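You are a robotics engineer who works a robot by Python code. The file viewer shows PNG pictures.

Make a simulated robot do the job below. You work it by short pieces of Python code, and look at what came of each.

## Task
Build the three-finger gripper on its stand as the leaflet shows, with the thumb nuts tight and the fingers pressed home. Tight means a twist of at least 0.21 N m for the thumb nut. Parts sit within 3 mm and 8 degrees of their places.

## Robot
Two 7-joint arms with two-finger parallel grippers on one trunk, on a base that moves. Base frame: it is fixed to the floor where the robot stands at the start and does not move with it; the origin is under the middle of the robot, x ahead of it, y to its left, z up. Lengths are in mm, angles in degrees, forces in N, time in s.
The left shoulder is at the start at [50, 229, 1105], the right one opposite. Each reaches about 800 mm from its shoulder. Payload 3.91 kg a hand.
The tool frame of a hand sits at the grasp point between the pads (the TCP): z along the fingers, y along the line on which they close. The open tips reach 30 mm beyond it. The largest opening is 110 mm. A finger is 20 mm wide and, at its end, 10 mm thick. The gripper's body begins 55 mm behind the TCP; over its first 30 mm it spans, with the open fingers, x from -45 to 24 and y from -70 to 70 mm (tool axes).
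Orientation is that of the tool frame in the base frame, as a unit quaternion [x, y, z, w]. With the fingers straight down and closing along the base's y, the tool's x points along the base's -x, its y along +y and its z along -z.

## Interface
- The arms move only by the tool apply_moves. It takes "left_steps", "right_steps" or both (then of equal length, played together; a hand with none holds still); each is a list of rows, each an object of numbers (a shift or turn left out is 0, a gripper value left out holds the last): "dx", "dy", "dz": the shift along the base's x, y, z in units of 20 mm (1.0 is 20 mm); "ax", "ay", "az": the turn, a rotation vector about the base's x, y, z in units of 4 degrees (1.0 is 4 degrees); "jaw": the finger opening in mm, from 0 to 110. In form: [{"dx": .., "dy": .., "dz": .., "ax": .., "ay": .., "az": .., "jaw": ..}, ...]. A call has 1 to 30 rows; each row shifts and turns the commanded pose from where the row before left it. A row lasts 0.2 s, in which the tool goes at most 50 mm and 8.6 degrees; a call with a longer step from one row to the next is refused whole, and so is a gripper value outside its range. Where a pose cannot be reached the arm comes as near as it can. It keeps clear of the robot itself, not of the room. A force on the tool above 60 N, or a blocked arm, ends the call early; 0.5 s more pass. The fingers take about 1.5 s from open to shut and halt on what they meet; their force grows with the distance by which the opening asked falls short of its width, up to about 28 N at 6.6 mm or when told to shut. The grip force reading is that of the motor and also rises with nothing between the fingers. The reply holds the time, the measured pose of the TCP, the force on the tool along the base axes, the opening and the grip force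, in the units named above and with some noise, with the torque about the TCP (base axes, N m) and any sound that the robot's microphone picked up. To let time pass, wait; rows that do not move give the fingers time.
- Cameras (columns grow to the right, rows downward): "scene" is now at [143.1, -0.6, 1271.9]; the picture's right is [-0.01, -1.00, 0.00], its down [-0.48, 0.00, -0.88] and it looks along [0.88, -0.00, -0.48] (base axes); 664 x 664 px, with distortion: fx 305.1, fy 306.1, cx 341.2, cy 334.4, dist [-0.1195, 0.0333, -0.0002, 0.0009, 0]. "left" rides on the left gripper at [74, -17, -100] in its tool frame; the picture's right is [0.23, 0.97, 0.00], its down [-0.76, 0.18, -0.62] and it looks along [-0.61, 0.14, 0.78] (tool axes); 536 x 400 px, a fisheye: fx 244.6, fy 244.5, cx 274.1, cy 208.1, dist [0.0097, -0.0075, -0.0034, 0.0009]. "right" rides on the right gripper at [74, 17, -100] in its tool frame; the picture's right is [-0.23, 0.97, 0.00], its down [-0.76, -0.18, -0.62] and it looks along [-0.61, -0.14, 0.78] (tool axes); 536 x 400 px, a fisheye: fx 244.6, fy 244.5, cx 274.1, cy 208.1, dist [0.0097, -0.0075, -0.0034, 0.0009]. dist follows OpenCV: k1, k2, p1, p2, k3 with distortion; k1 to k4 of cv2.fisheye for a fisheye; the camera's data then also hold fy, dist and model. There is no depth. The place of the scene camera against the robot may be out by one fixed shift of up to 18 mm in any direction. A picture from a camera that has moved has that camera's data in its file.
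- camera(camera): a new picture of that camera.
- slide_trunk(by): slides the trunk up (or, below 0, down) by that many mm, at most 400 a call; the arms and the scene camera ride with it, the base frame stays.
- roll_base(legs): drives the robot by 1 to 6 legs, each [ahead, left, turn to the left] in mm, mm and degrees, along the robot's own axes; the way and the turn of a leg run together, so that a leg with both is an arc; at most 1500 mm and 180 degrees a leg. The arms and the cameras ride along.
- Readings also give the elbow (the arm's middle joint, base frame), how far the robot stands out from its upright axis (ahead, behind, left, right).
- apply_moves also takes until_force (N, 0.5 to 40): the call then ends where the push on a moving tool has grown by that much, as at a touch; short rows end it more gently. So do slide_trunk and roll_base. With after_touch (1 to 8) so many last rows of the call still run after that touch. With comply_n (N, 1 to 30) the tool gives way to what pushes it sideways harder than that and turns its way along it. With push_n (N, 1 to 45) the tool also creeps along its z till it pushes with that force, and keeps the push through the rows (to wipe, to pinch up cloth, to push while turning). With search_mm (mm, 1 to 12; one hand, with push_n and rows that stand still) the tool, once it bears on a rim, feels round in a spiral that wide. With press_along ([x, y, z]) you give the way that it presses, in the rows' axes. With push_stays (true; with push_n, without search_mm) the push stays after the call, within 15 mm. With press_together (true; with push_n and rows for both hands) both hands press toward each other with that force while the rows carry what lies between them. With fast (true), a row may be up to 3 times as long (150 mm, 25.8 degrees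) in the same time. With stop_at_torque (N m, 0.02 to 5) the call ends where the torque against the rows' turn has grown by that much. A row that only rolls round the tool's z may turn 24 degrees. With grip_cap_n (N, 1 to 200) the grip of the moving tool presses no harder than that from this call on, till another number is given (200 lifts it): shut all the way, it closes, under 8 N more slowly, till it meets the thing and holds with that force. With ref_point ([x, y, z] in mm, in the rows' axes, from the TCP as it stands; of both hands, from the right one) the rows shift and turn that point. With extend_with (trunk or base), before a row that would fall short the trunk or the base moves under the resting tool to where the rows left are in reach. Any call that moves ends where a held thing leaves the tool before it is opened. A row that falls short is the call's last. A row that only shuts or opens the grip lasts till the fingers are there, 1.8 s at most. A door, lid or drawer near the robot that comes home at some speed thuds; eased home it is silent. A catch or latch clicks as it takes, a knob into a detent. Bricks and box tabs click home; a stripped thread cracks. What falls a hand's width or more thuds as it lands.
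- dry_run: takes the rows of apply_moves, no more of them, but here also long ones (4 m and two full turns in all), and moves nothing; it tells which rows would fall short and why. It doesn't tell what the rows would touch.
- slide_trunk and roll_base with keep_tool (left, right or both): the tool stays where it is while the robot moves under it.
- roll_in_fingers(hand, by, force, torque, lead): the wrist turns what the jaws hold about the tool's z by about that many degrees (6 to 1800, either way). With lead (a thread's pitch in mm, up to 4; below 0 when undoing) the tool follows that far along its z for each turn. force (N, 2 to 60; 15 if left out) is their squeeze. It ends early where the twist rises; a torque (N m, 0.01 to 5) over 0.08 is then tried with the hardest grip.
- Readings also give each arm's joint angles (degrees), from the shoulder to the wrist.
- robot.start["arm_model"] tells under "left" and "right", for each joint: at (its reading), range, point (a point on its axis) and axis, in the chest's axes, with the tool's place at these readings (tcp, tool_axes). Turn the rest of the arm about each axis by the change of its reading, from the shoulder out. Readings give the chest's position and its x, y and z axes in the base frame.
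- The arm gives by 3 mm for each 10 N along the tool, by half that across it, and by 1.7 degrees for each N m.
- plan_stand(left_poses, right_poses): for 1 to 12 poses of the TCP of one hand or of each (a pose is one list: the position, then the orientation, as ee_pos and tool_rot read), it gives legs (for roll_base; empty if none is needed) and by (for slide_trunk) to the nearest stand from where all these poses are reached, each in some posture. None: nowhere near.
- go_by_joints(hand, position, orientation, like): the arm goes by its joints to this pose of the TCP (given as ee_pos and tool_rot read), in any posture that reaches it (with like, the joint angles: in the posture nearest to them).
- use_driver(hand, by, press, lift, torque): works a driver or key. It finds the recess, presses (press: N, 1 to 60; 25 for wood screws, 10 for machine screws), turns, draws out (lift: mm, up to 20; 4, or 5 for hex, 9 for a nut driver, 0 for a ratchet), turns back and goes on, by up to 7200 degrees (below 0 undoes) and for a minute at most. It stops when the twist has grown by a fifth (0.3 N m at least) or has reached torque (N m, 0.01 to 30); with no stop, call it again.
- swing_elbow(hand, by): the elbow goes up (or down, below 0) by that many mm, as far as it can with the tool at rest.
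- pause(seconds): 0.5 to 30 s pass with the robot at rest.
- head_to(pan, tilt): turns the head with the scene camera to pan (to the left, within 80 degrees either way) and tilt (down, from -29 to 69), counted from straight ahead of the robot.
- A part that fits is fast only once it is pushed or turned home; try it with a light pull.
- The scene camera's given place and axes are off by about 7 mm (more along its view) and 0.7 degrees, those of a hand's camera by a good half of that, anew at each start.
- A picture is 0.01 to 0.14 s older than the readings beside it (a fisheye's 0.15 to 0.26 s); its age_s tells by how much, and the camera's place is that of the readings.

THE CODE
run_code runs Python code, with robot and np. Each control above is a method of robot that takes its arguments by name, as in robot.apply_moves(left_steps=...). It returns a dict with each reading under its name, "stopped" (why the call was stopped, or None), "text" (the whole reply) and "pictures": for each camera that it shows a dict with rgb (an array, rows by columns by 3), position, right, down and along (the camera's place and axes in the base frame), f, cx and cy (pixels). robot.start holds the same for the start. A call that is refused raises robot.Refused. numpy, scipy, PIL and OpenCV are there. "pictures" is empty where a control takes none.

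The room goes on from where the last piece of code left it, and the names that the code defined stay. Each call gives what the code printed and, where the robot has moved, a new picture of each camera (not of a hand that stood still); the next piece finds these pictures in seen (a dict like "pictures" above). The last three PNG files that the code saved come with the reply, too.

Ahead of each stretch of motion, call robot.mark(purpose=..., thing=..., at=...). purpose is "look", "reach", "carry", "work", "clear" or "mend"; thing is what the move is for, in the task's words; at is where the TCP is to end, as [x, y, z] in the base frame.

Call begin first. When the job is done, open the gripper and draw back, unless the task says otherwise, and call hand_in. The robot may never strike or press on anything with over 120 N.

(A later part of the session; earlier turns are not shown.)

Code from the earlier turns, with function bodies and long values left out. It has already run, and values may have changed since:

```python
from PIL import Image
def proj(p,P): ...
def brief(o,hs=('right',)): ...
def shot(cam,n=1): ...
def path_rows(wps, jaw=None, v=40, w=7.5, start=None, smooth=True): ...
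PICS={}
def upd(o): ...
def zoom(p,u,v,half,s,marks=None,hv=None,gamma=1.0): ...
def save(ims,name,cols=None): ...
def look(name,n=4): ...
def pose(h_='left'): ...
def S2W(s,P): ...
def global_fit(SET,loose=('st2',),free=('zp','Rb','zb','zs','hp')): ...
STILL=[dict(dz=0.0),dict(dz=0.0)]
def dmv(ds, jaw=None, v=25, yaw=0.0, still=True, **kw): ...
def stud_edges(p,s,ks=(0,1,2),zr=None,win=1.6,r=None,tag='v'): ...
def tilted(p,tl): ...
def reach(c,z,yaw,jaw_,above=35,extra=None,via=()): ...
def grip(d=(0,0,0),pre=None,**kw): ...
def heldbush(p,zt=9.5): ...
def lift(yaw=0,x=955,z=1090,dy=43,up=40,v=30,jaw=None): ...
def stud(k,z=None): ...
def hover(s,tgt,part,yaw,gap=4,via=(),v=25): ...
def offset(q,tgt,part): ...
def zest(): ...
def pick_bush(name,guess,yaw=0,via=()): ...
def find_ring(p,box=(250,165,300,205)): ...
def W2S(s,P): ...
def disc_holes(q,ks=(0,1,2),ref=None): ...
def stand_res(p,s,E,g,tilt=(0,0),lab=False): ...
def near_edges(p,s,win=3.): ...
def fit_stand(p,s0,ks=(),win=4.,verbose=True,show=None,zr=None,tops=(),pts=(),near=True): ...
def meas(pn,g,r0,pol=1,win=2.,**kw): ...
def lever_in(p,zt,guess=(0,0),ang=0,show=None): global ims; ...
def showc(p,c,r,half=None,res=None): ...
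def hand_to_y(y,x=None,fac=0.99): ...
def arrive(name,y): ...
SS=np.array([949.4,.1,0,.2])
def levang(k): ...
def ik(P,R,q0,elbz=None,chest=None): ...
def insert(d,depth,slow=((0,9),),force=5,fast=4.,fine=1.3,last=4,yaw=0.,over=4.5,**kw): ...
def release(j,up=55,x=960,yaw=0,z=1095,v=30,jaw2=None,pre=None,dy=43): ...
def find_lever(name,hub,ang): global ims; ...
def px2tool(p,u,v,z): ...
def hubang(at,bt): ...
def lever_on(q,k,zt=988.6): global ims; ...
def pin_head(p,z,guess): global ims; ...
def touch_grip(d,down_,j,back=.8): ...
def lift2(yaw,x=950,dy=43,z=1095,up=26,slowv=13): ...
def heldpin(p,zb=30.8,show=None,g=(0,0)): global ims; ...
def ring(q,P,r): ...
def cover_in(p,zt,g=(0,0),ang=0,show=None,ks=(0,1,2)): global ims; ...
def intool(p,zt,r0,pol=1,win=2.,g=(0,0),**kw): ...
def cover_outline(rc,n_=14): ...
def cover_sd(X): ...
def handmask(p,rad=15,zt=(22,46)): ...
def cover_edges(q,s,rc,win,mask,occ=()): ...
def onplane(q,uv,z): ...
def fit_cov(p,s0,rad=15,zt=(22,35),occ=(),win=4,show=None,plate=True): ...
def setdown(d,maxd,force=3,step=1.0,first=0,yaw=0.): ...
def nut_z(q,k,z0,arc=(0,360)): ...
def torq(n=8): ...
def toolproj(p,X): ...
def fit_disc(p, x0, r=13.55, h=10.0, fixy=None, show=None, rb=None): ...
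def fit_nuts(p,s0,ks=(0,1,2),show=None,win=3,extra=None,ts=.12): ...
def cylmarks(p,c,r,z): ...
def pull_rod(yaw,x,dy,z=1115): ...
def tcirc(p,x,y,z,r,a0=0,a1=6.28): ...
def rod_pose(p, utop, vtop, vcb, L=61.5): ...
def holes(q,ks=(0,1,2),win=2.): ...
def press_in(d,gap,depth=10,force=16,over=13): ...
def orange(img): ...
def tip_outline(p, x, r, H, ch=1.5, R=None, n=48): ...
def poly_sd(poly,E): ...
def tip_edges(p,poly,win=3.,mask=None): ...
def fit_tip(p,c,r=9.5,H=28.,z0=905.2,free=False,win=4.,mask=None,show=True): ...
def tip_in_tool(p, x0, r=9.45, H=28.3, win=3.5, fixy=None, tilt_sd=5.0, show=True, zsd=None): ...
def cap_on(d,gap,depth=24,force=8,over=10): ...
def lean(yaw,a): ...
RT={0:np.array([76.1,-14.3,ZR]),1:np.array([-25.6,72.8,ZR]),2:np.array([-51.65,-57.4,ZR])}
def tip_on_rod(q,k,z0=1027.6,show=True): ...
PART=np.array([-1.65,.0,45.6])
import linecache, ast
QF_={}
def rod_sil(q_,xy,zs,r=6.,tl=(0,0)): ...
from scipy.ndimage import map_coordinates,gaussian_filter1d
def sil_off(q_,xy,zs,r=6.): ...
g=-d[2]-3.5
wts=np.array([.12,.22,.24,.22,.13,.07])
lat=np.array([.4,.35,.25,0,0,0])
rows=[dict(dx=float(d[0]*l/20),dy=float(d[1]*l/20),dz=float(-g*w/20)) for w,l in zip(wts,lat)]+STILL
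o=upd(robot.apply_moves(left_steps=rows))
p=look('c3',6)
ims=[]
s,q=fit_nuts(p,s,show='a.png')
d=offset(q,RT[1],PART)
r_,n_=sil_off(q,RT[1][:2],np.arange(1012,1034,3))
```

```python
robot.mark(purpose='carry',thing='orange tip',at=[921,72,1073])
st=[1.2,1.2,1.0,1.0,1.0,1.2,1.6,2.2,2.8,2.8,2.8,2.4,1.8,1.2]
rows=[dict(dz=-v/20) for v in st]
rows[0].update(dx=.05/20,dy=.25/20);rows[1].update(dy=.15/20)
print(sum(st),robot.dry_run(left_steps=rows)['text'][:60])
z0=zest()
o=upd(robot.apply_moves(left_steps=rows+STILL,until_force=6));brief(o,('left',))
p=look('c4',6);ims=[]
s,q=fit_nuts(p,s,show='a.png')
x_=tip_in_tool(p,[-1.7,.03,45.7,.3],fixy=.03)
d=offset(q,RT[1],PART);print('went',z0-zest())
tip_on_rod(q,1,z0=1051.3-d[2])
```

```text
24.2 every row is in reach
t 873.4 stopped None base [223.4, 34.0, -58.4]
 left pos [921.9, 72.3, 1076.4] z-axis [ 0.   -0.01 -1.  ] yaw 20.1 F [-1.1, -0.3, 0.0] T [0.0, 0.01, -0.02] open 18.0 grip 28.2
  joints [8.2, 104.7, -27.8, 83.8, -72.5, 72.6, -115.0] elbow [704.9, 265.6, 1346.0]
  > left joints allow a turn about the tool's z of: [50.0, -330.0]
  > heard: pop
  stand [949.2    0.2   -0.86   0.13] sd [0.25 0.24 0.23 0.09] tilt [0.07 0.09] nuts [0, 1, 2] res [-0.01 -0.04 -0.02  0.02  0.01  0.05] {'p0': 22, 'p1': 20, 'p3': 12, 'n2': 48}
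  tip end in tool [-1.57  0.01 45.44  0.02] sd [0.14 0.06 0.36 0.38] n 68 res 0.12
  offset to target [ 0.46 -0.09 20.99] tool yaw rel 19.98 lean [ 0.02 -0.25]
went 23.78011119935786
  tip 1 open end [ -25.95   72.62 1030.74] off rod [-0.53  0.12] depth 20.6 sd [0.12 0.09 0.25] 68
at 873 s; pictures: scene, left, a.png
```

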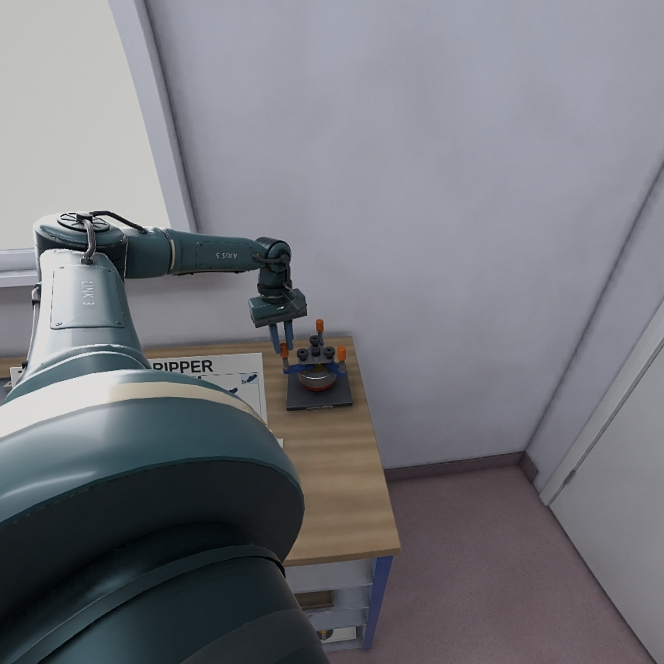

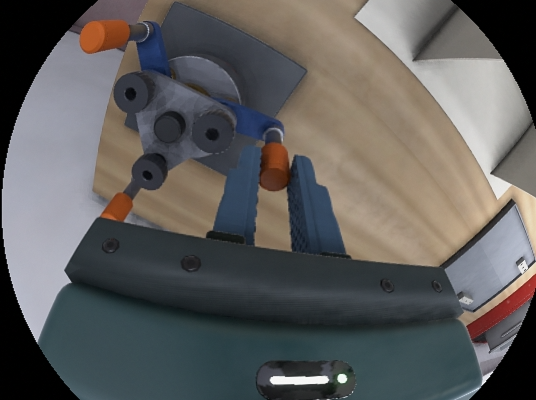

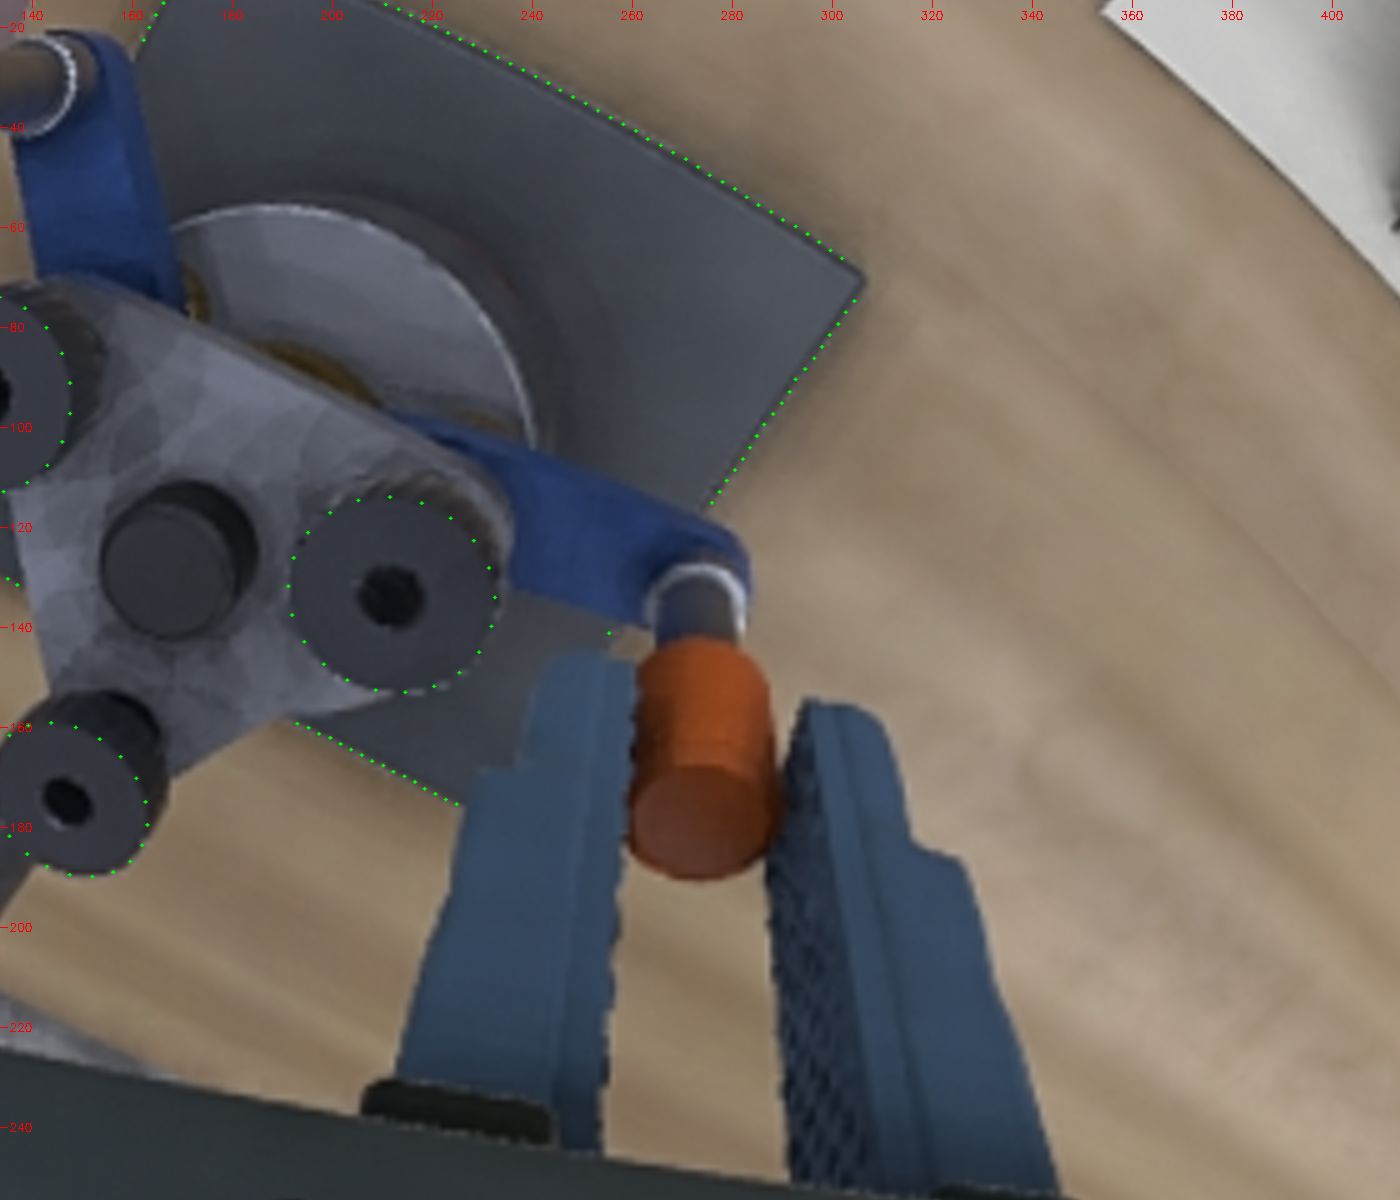

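```python
o=upd(robot.pause(seconds=1.0));brief(o,('left',))
ims=[]
r_,n_=sil_off(q,RT[1][:2],np.arange(1004,1016,2));print(n_,r_[:,1:].T)
ims=[zoom(PICS['c3'],274,132,24,10),zoom(PICS['c4'],274,138,24,10)];save(ims,'a.png')
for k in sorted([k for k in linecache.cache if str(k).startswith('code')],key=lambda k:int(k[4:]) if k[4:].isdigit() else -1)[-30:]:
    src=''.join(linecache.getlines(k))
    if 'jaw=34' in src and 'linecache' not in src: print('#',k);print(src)
```

```text
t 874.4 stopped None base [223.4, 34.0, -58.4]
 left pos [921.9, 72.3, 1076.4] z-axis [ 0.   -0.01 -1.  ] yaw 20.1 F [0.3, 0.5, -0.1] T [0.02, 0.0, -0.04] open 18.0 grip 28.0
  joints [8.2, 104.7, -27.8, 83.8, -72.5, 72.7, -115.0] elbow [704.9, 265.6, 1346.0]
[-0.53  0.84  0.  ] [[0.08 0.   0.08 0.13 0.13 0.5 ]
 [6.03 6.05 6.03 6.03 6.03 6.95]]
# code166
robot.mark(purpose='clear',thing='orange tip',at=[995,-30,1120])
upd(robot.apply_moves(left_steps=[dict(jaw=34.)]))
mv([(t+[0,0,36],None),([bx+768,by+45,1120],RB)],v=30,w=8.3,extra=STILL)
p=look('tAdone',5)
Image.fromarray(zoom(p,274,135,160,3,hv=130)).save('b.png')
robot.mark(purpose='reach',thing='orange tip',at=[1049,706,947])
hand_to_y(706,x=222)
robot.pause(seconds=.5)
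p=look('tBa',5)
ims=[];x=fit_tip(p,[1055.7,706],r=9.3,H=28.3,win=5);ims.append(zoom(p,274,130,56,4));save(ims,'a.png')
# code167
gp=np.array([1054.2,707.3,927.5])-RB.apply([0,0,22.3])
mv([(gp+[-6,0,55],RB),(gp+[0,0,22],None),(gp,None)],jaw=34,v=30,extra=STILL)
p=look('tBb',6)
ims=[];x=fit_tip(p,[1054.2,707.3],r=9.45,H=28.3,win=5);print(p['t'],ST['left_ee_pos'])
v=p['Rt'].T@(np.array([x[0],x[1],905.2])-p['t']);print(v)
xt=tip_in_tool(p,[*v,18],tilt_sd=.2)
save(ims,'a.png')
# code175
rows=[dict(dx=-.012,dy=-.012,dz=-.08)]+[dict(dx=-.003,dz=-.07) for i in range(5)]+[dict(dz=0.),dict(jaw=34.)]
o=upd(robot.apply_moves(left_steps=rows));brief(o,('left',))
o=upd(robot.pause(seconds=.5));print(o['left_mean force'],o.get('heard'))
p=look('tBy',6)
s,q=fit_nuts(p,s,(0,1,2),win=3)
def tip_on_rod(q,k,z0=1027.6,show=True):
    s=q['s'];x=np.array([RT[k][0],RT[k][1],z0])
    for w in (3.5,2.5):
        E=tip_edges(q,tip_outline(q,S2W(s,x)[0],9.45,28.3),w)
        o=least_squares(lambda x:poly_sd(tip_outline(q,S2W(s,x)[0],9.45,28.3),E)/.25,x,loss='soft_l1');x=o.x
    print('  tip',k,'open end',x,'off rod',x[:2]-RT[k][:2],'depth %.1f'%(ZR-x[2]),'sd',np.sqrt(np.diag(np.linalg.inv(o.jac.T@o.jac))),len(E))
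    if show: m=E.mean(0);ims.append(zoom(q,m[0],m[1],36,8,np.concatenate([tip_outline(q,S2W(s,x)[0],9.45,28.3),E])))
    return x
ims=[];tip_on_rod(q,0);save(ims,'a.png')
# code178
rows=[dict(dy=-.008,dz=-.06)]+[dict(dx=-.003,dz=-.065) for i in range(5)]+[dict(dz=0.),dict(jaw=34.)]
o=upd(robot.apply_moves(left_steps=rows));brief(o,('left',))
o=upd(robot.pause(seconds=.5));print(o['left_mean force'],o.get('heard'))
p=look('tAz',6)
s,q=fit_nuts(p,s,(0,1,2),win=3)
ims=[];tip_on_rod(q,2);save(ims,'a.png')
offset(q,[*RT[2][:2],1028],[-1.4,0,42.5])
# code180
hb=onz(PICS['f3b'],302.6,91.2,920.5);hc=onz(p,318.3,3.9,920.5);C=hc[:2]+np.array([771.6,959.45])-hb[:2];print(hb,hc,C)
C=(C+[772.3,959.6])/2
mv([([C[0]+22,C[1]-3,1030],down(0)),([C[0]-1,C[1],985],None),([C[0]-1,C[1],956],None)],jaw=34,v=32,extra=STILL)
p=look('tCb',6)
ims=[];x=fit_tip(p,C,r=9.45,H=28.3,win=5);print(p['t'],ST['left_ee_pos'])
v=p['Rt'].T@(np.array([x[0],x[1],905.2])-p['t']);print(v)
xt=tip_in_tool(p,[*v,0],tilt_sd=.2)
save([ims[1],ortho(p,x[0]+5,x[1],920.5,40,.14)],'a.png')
at 874 s; pictures: scene, a.png
```

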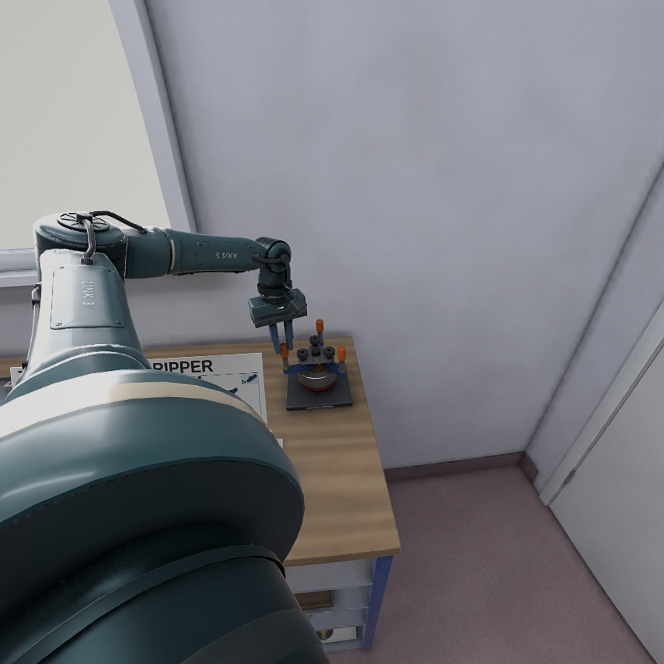

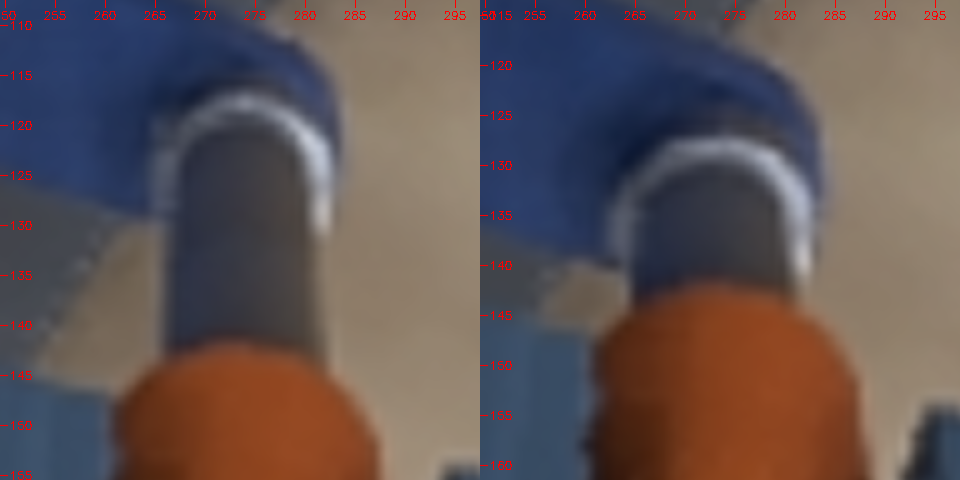

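```python
robot.mark(purpose='work',thing='orange tip and finger',at=[921.5,72.3,1069])
rows=[dict(dx=.005,dz=-.07),dict(dz=-.07)]+[dict(dx=-.003,dz=-.068) for i in range(6)]+[dict(dz=0.),dict(jaw=34.)]
print(robot.dry_run(left_steps=rows)['text'][:60])
o=upd(robot.apply_moves(left_steps=rows));brief(o,('left',))
o=upd(robot.pause(seconds=.5));print(o['left_mean force'],o.get('heard'))
p=look('c5',6)
s,q=fit_nuts(p,s,(0,1,2),win=3)
ims=[];tip_on_rod(q,1);save(ims,'a.png')
```

```text
every row is in reach
t 876.9 stopped None base [223.3, 34.0, -58.4]
 left pos [920.5, 72.2, 1064.5] z-axis [-0.01  0.   -1.  ] yaw 20.3 F [0.0, 0.1, 0.7] T [-0.03, -0.01, 0.02] open 33.7 grip 0.1
  joints [7.0, 103.3, -27.3, 83.6, -73.9, 72.4, -114.3] elbow [707.4, 262.0, 1341.4]
  > left joints allow a turn about the tool's z of: [50.0, -340.0]
  > heard: snap
[-0.01, -0.27, 0.36] None
  stand [949.13   0.73  -1.71   0.22] sd [0.26 0.22 0.21 0.09] tilt [0.07 0.12] nuts [0, 1, 2] res [-0.03 -0.   -0.04  0.02  0.02  0.01] {'p0': 12, 'p1': 26, 'p3': 11, 'n2': 47}
  tip 1 open end [ -25.91   72.6  1028.45] off rod [-0.49  0.1 ] depth 22.9 sd [0.09 0.06 0.17] 97
at 877 s; pictures: scene, left, a.png
```

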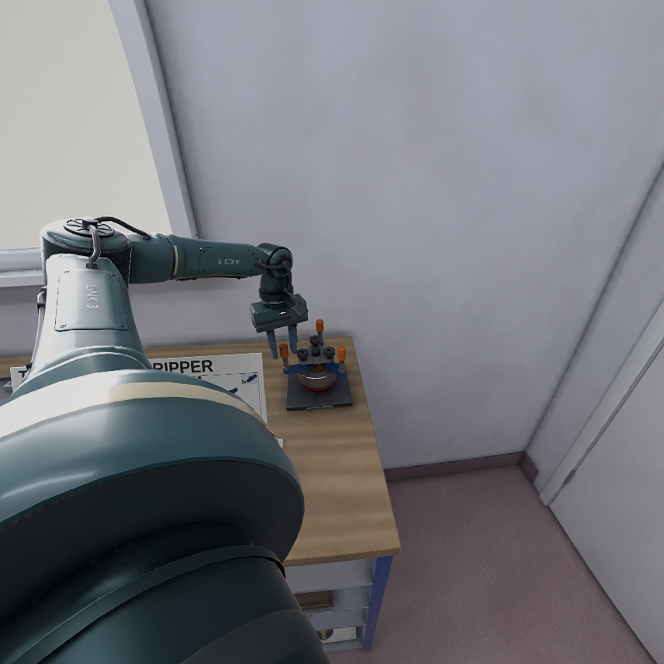

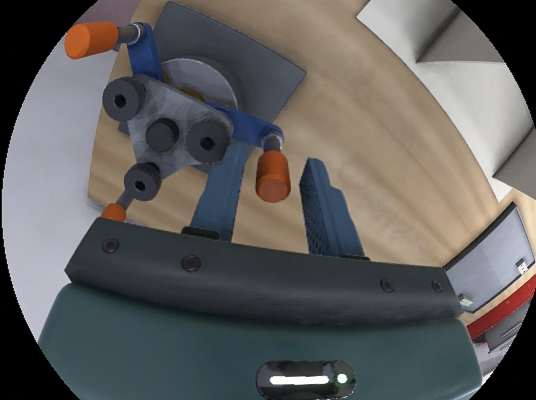

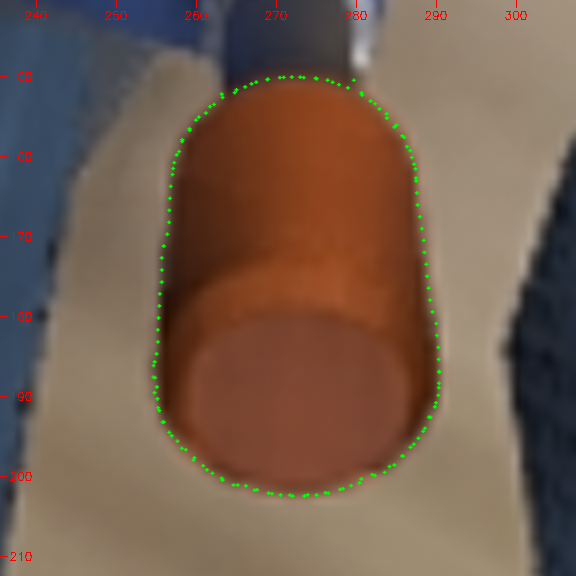

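```python
robot.mark(purpose='clear',thing='orange tip',at=[885,95,1185])
t,R=pose()
rows=path_rows([(t+[0,0,48],None),([885,95,1185],None)],None,26,7.5)
zz=np.cumsum([r['dz']*20 for r in rows])
for r,z in zip(rows,zz):
    if z>55: r['jaw']=80.
print(zz,robot.dry_run(left_steps=rows)['text'][:60])
o=upd(robot.apply_moves(left_steps=rows+STILL));brief(o,('left',))
p=look('fin',8)
s,q=fit_nuts(p,SS,(0,1,2),win=3)
ims=[]
for k in range(3):
    try: tip_on_rod(q,k)
    except Exception as e: print(k,repr(e))
save(ims,'a.png')
m=proj(q,S2W(s,[0,0,1010]))[0]
Image.fromarray(zoom(p,m[0],m[1],85,7)).save('b.png')
sc=shot('scene',6)
Image.fromarray(np.clip(sc['rgb'],0,255).astype(np.uint8)[305:425,255:375]).resize((1080,1080),Image.BICUBIC).save('c.png')
```

```text
[ 10.18  32.8   54.45  74.11  93.78 113.45 122.29] every row is in reach
t 879.2 stopped None base [223.4, 34.0, -58.4]
 left pos [883.3, 95.3, 1187.1] z-axis [ 0. -0. -1.] yaw 20.1 F [0.1, -0.4, 0.6] T [-0.03, -0.02, 0.03] open 79.5 grip 0.0
  joints [21.7, 119.7, -34.0, 91.7, -62.6, 80.9, -116.1] elbow [657.5, 287.5, 1418.3]
  > left joints allow a turn about the tool's z of: [60.0, -310.0]
  stand [949.12   1.26  -0.36   0.02] sd [0.45 0.45 0.47 0.1 ] tilt [0.03 0.03] nuts [0, 1, 2] res [-0.14 -0.05  0.03  0.2   0.02 -0.06] {'p0': 20, 'p1': 28, 'p3': 22, 'n2': 50}
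  tip 0 open end [  75.96  -15.01 1027.6 ] off rod [-0.14 -0.71] depth 23.7 sd [0.84 0.3  1.01] 46
  tip 1 open end [ -24.9    72.73 1025.3 ] off rod [0.52 0.23] depth 26.0 sd [0.4  0.09 0.95] 49
  tip 2 open end [ -51.05  -57.84 1027.16] off rod [ 0.6  -0.44] depth 24.1 sd [0.26 0.4  0.84] 51
at 879 s; pictures: scene, left, a.png, b.png, c.png
```

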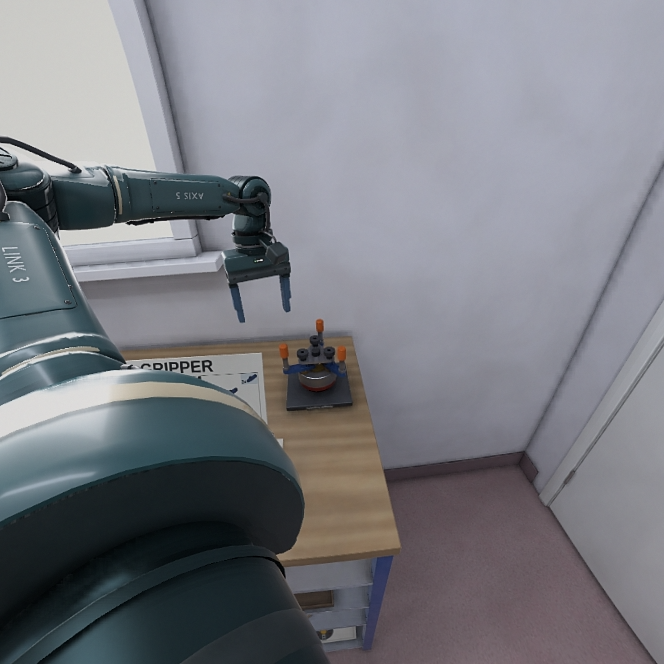

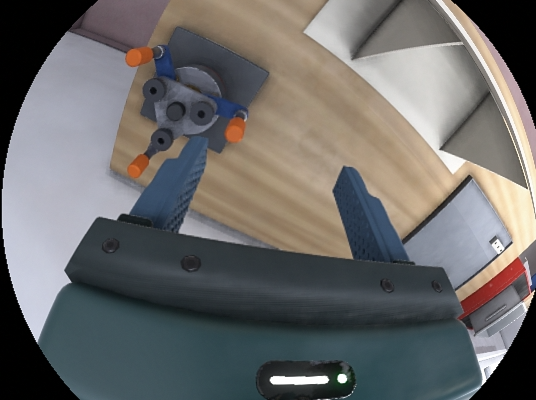

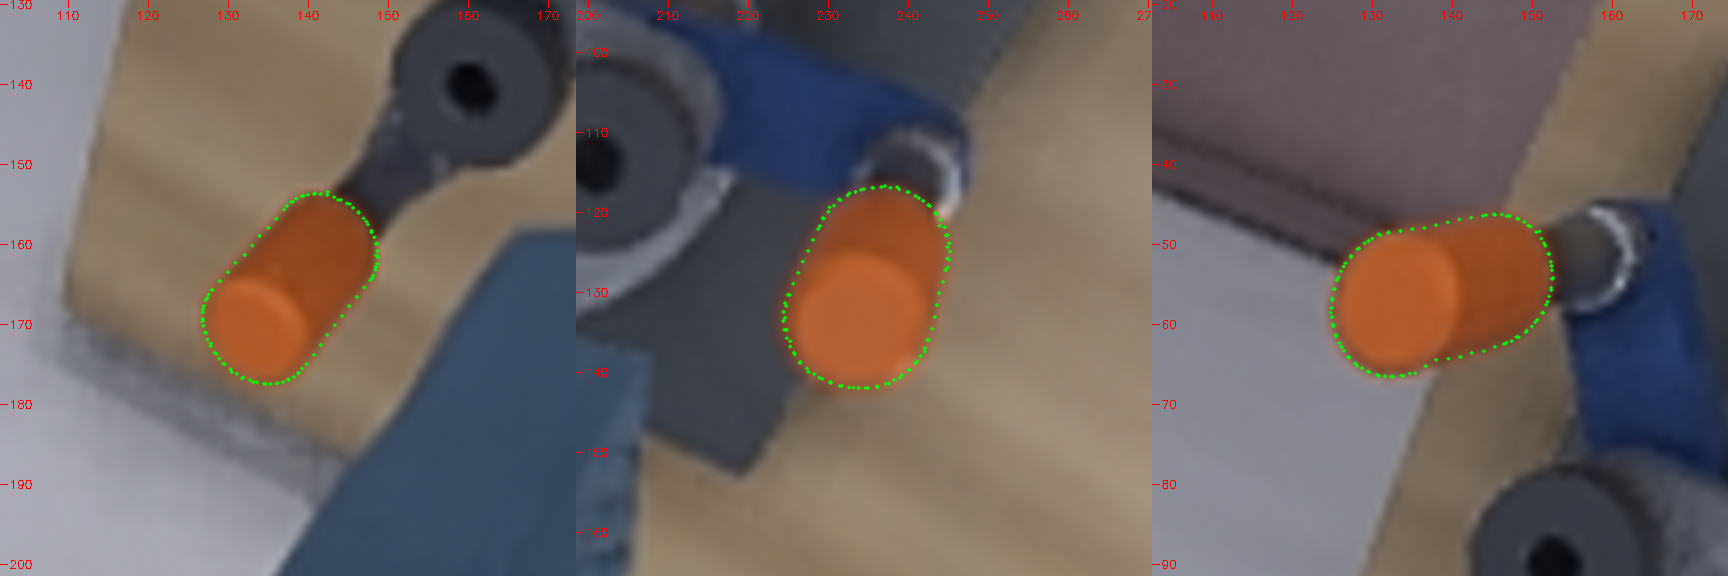

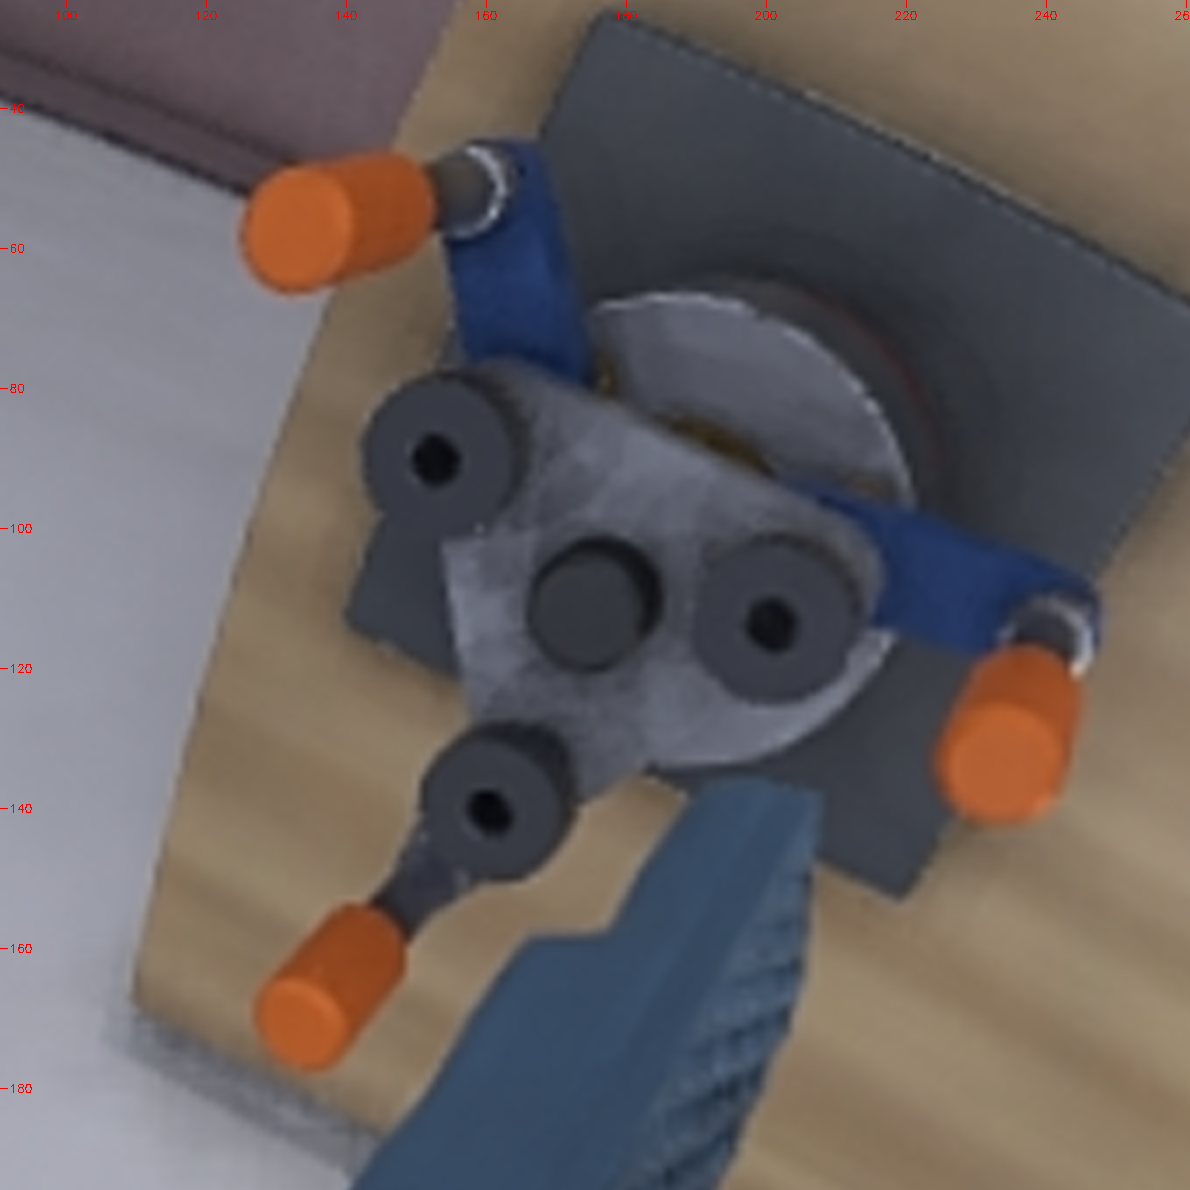

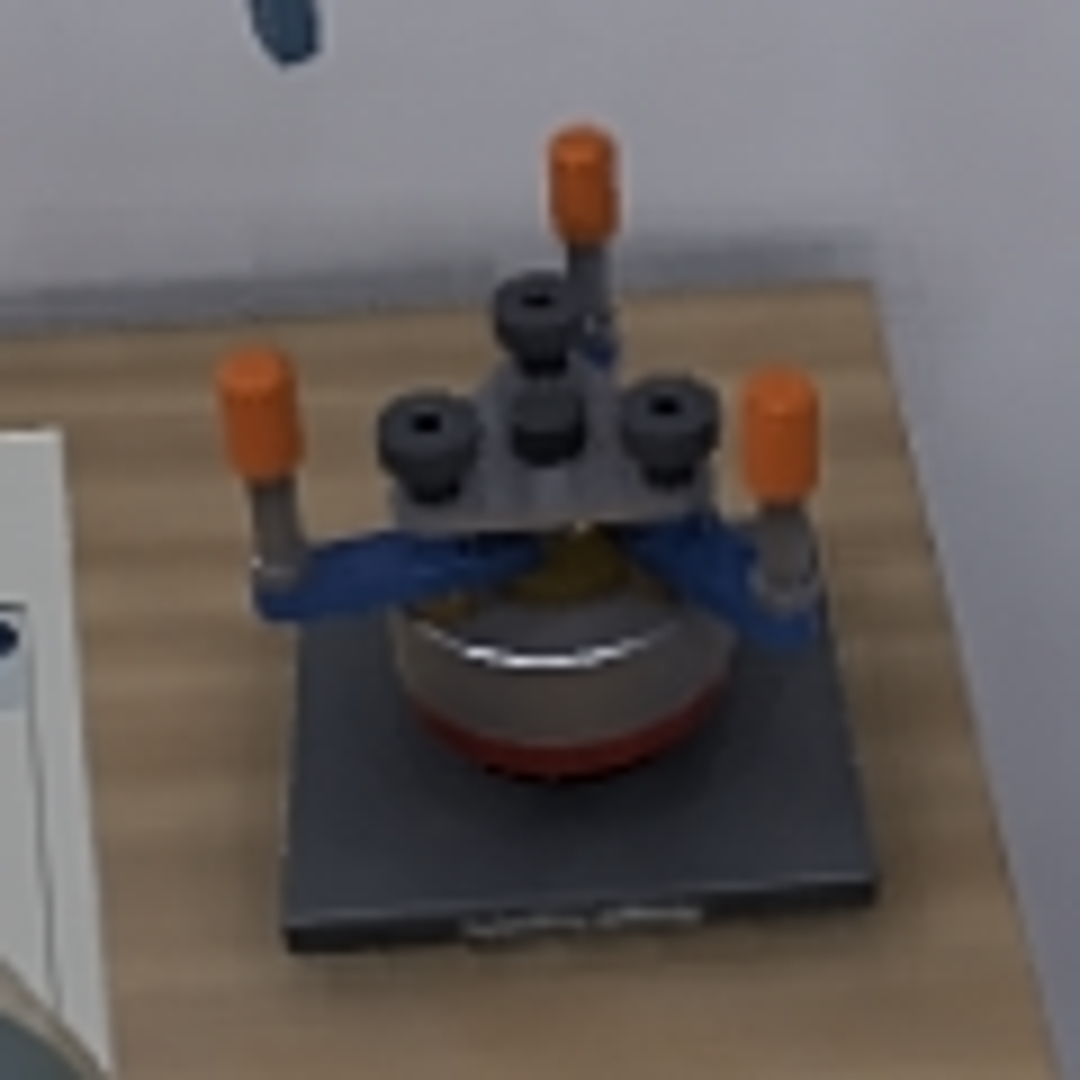

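```python
print(list(PICS)[:30])
sc0=robot.start['pictures']['scene']['rgb']
Image.fromarray(sc0).resize((1328,1328),Image.BICUBIC).save('a.png')
import glob,os
print([(f,Image.open(f).size) for f in glob.glob('*.png')][:60], os.getcwd())
o=upd(robot.pause(seconds=.5));brief(o,('left','right'))
```

```text
['tray0', 'disc1', 'L2', 'L3', 'disc2', 'disc3', 'tray1', 'st1', 'st2', 'st3', 'st4', 'st5', 'st6', 'b3a', 'b3b', 'b3c', 'b3d', 'b3e', 'b3f', 'b3g', 'b3h', 'b3i', 's_b3', 's_b3h', 's_b3s', 's_b3r', 'b1a', 'b1ag', 'b1ah', 'b1i']
[('a.png', (1328, 1328)), ('c.png', (1080, 1080)), ('b.png', (1190, 1190))] /workdir/runs/start0
t 879.7 stopped None base [223.4, 34.0, -58.4]
 left pos [883.4, 95.2, 1186.9] z-axis [-0. -0. -1.] yaw 20.1 F [-1.0, 0.3, 0.3] T [-0.01, 0.01, -0.02] open 79.5 grip 0.1
  joints [21.6, 119.6, -33.9, 91.7, -62.6, 80.9, -116.1] elbow [656.0, 285.0, 1417.6]
 right pos [116.7, -404.2, 1333.2] z-axis [ 0.  0. -1.] yaw -58.4 F [-0.7, 0.7, -0.3] T [-0.03, -0.03, -0.01] open 110.0 grip 0.0
  joints [146.5, 67.9, -107.0, 111.8, -56.0, 114.8, -131.6] elbow [-143.4, -339.5, 1384.5]
at 880 s; pictures: scene, a.png
```

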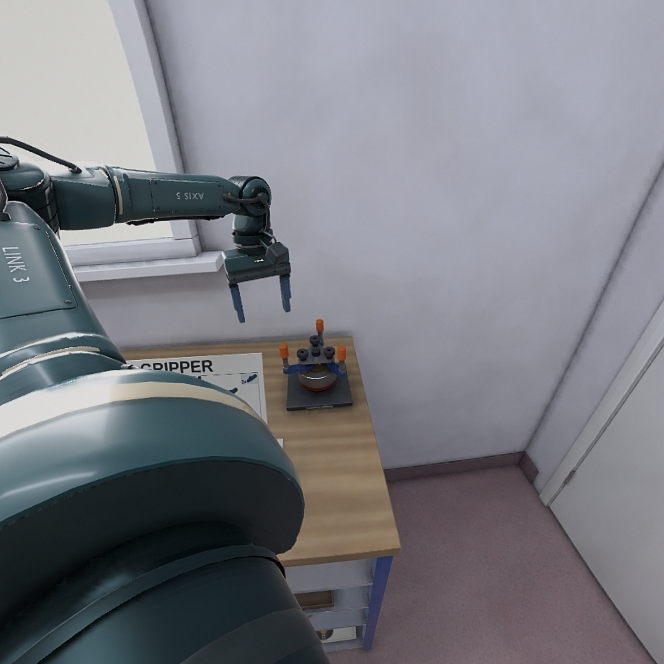

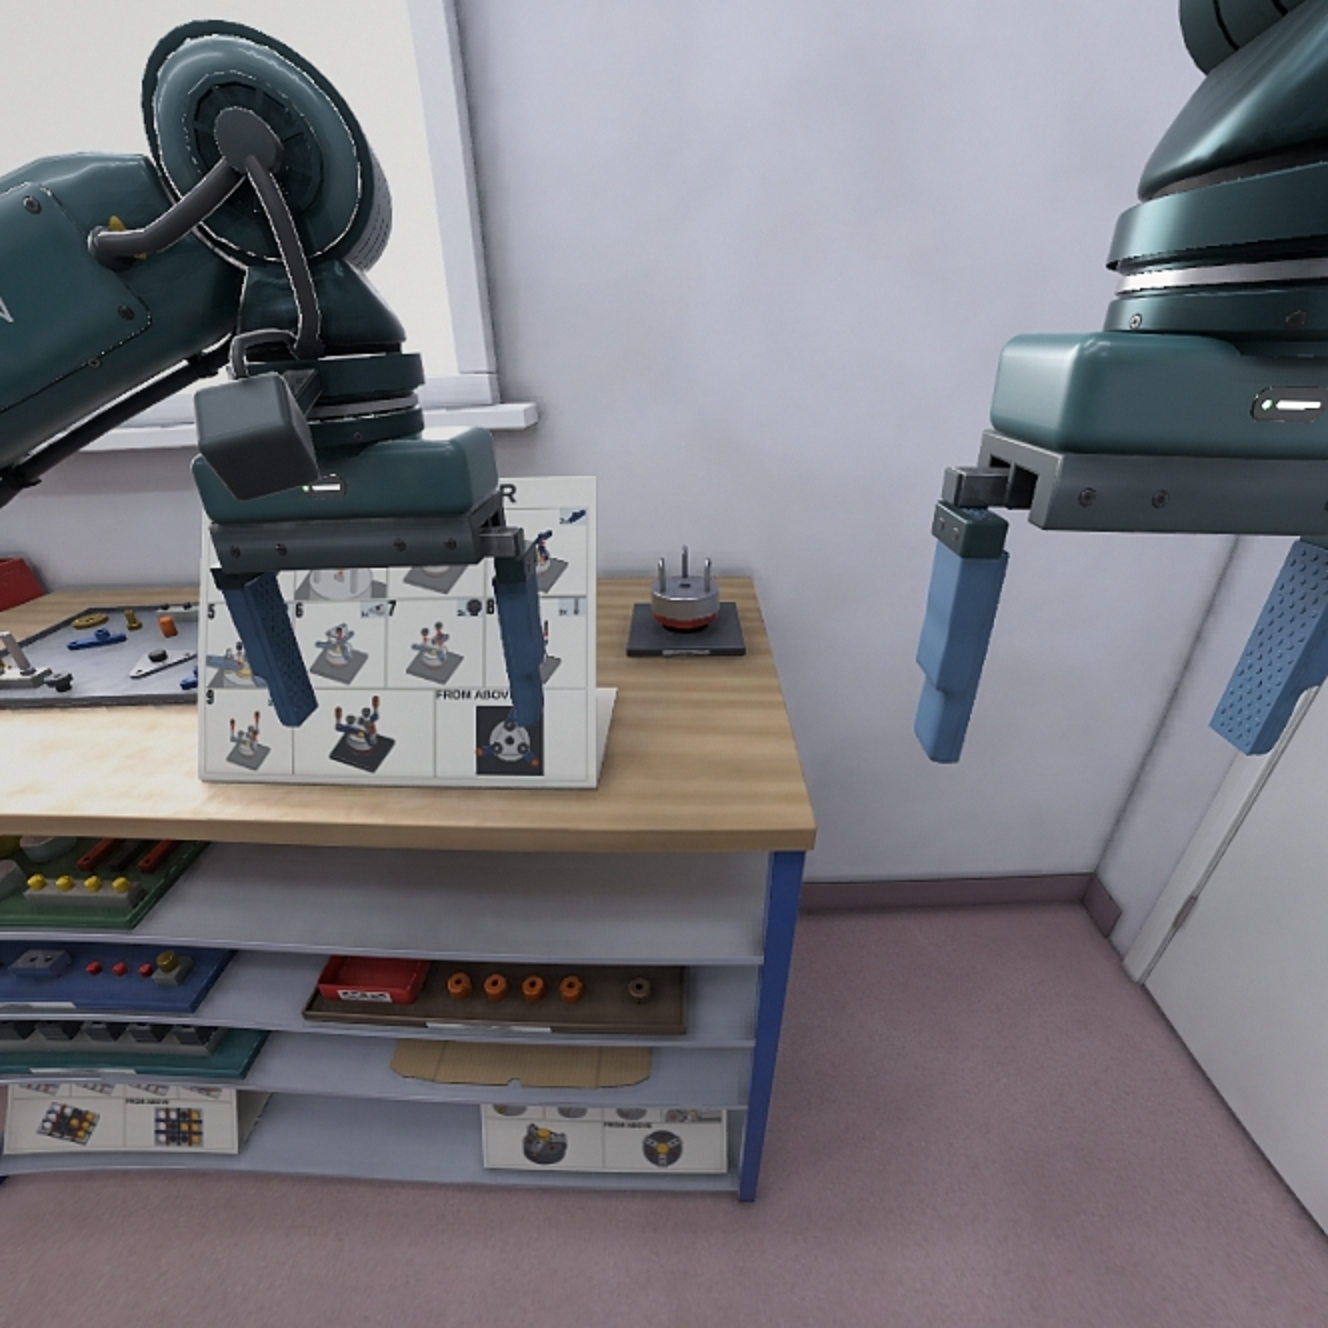

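Request:
hand_in()

```text
Handed in.
```

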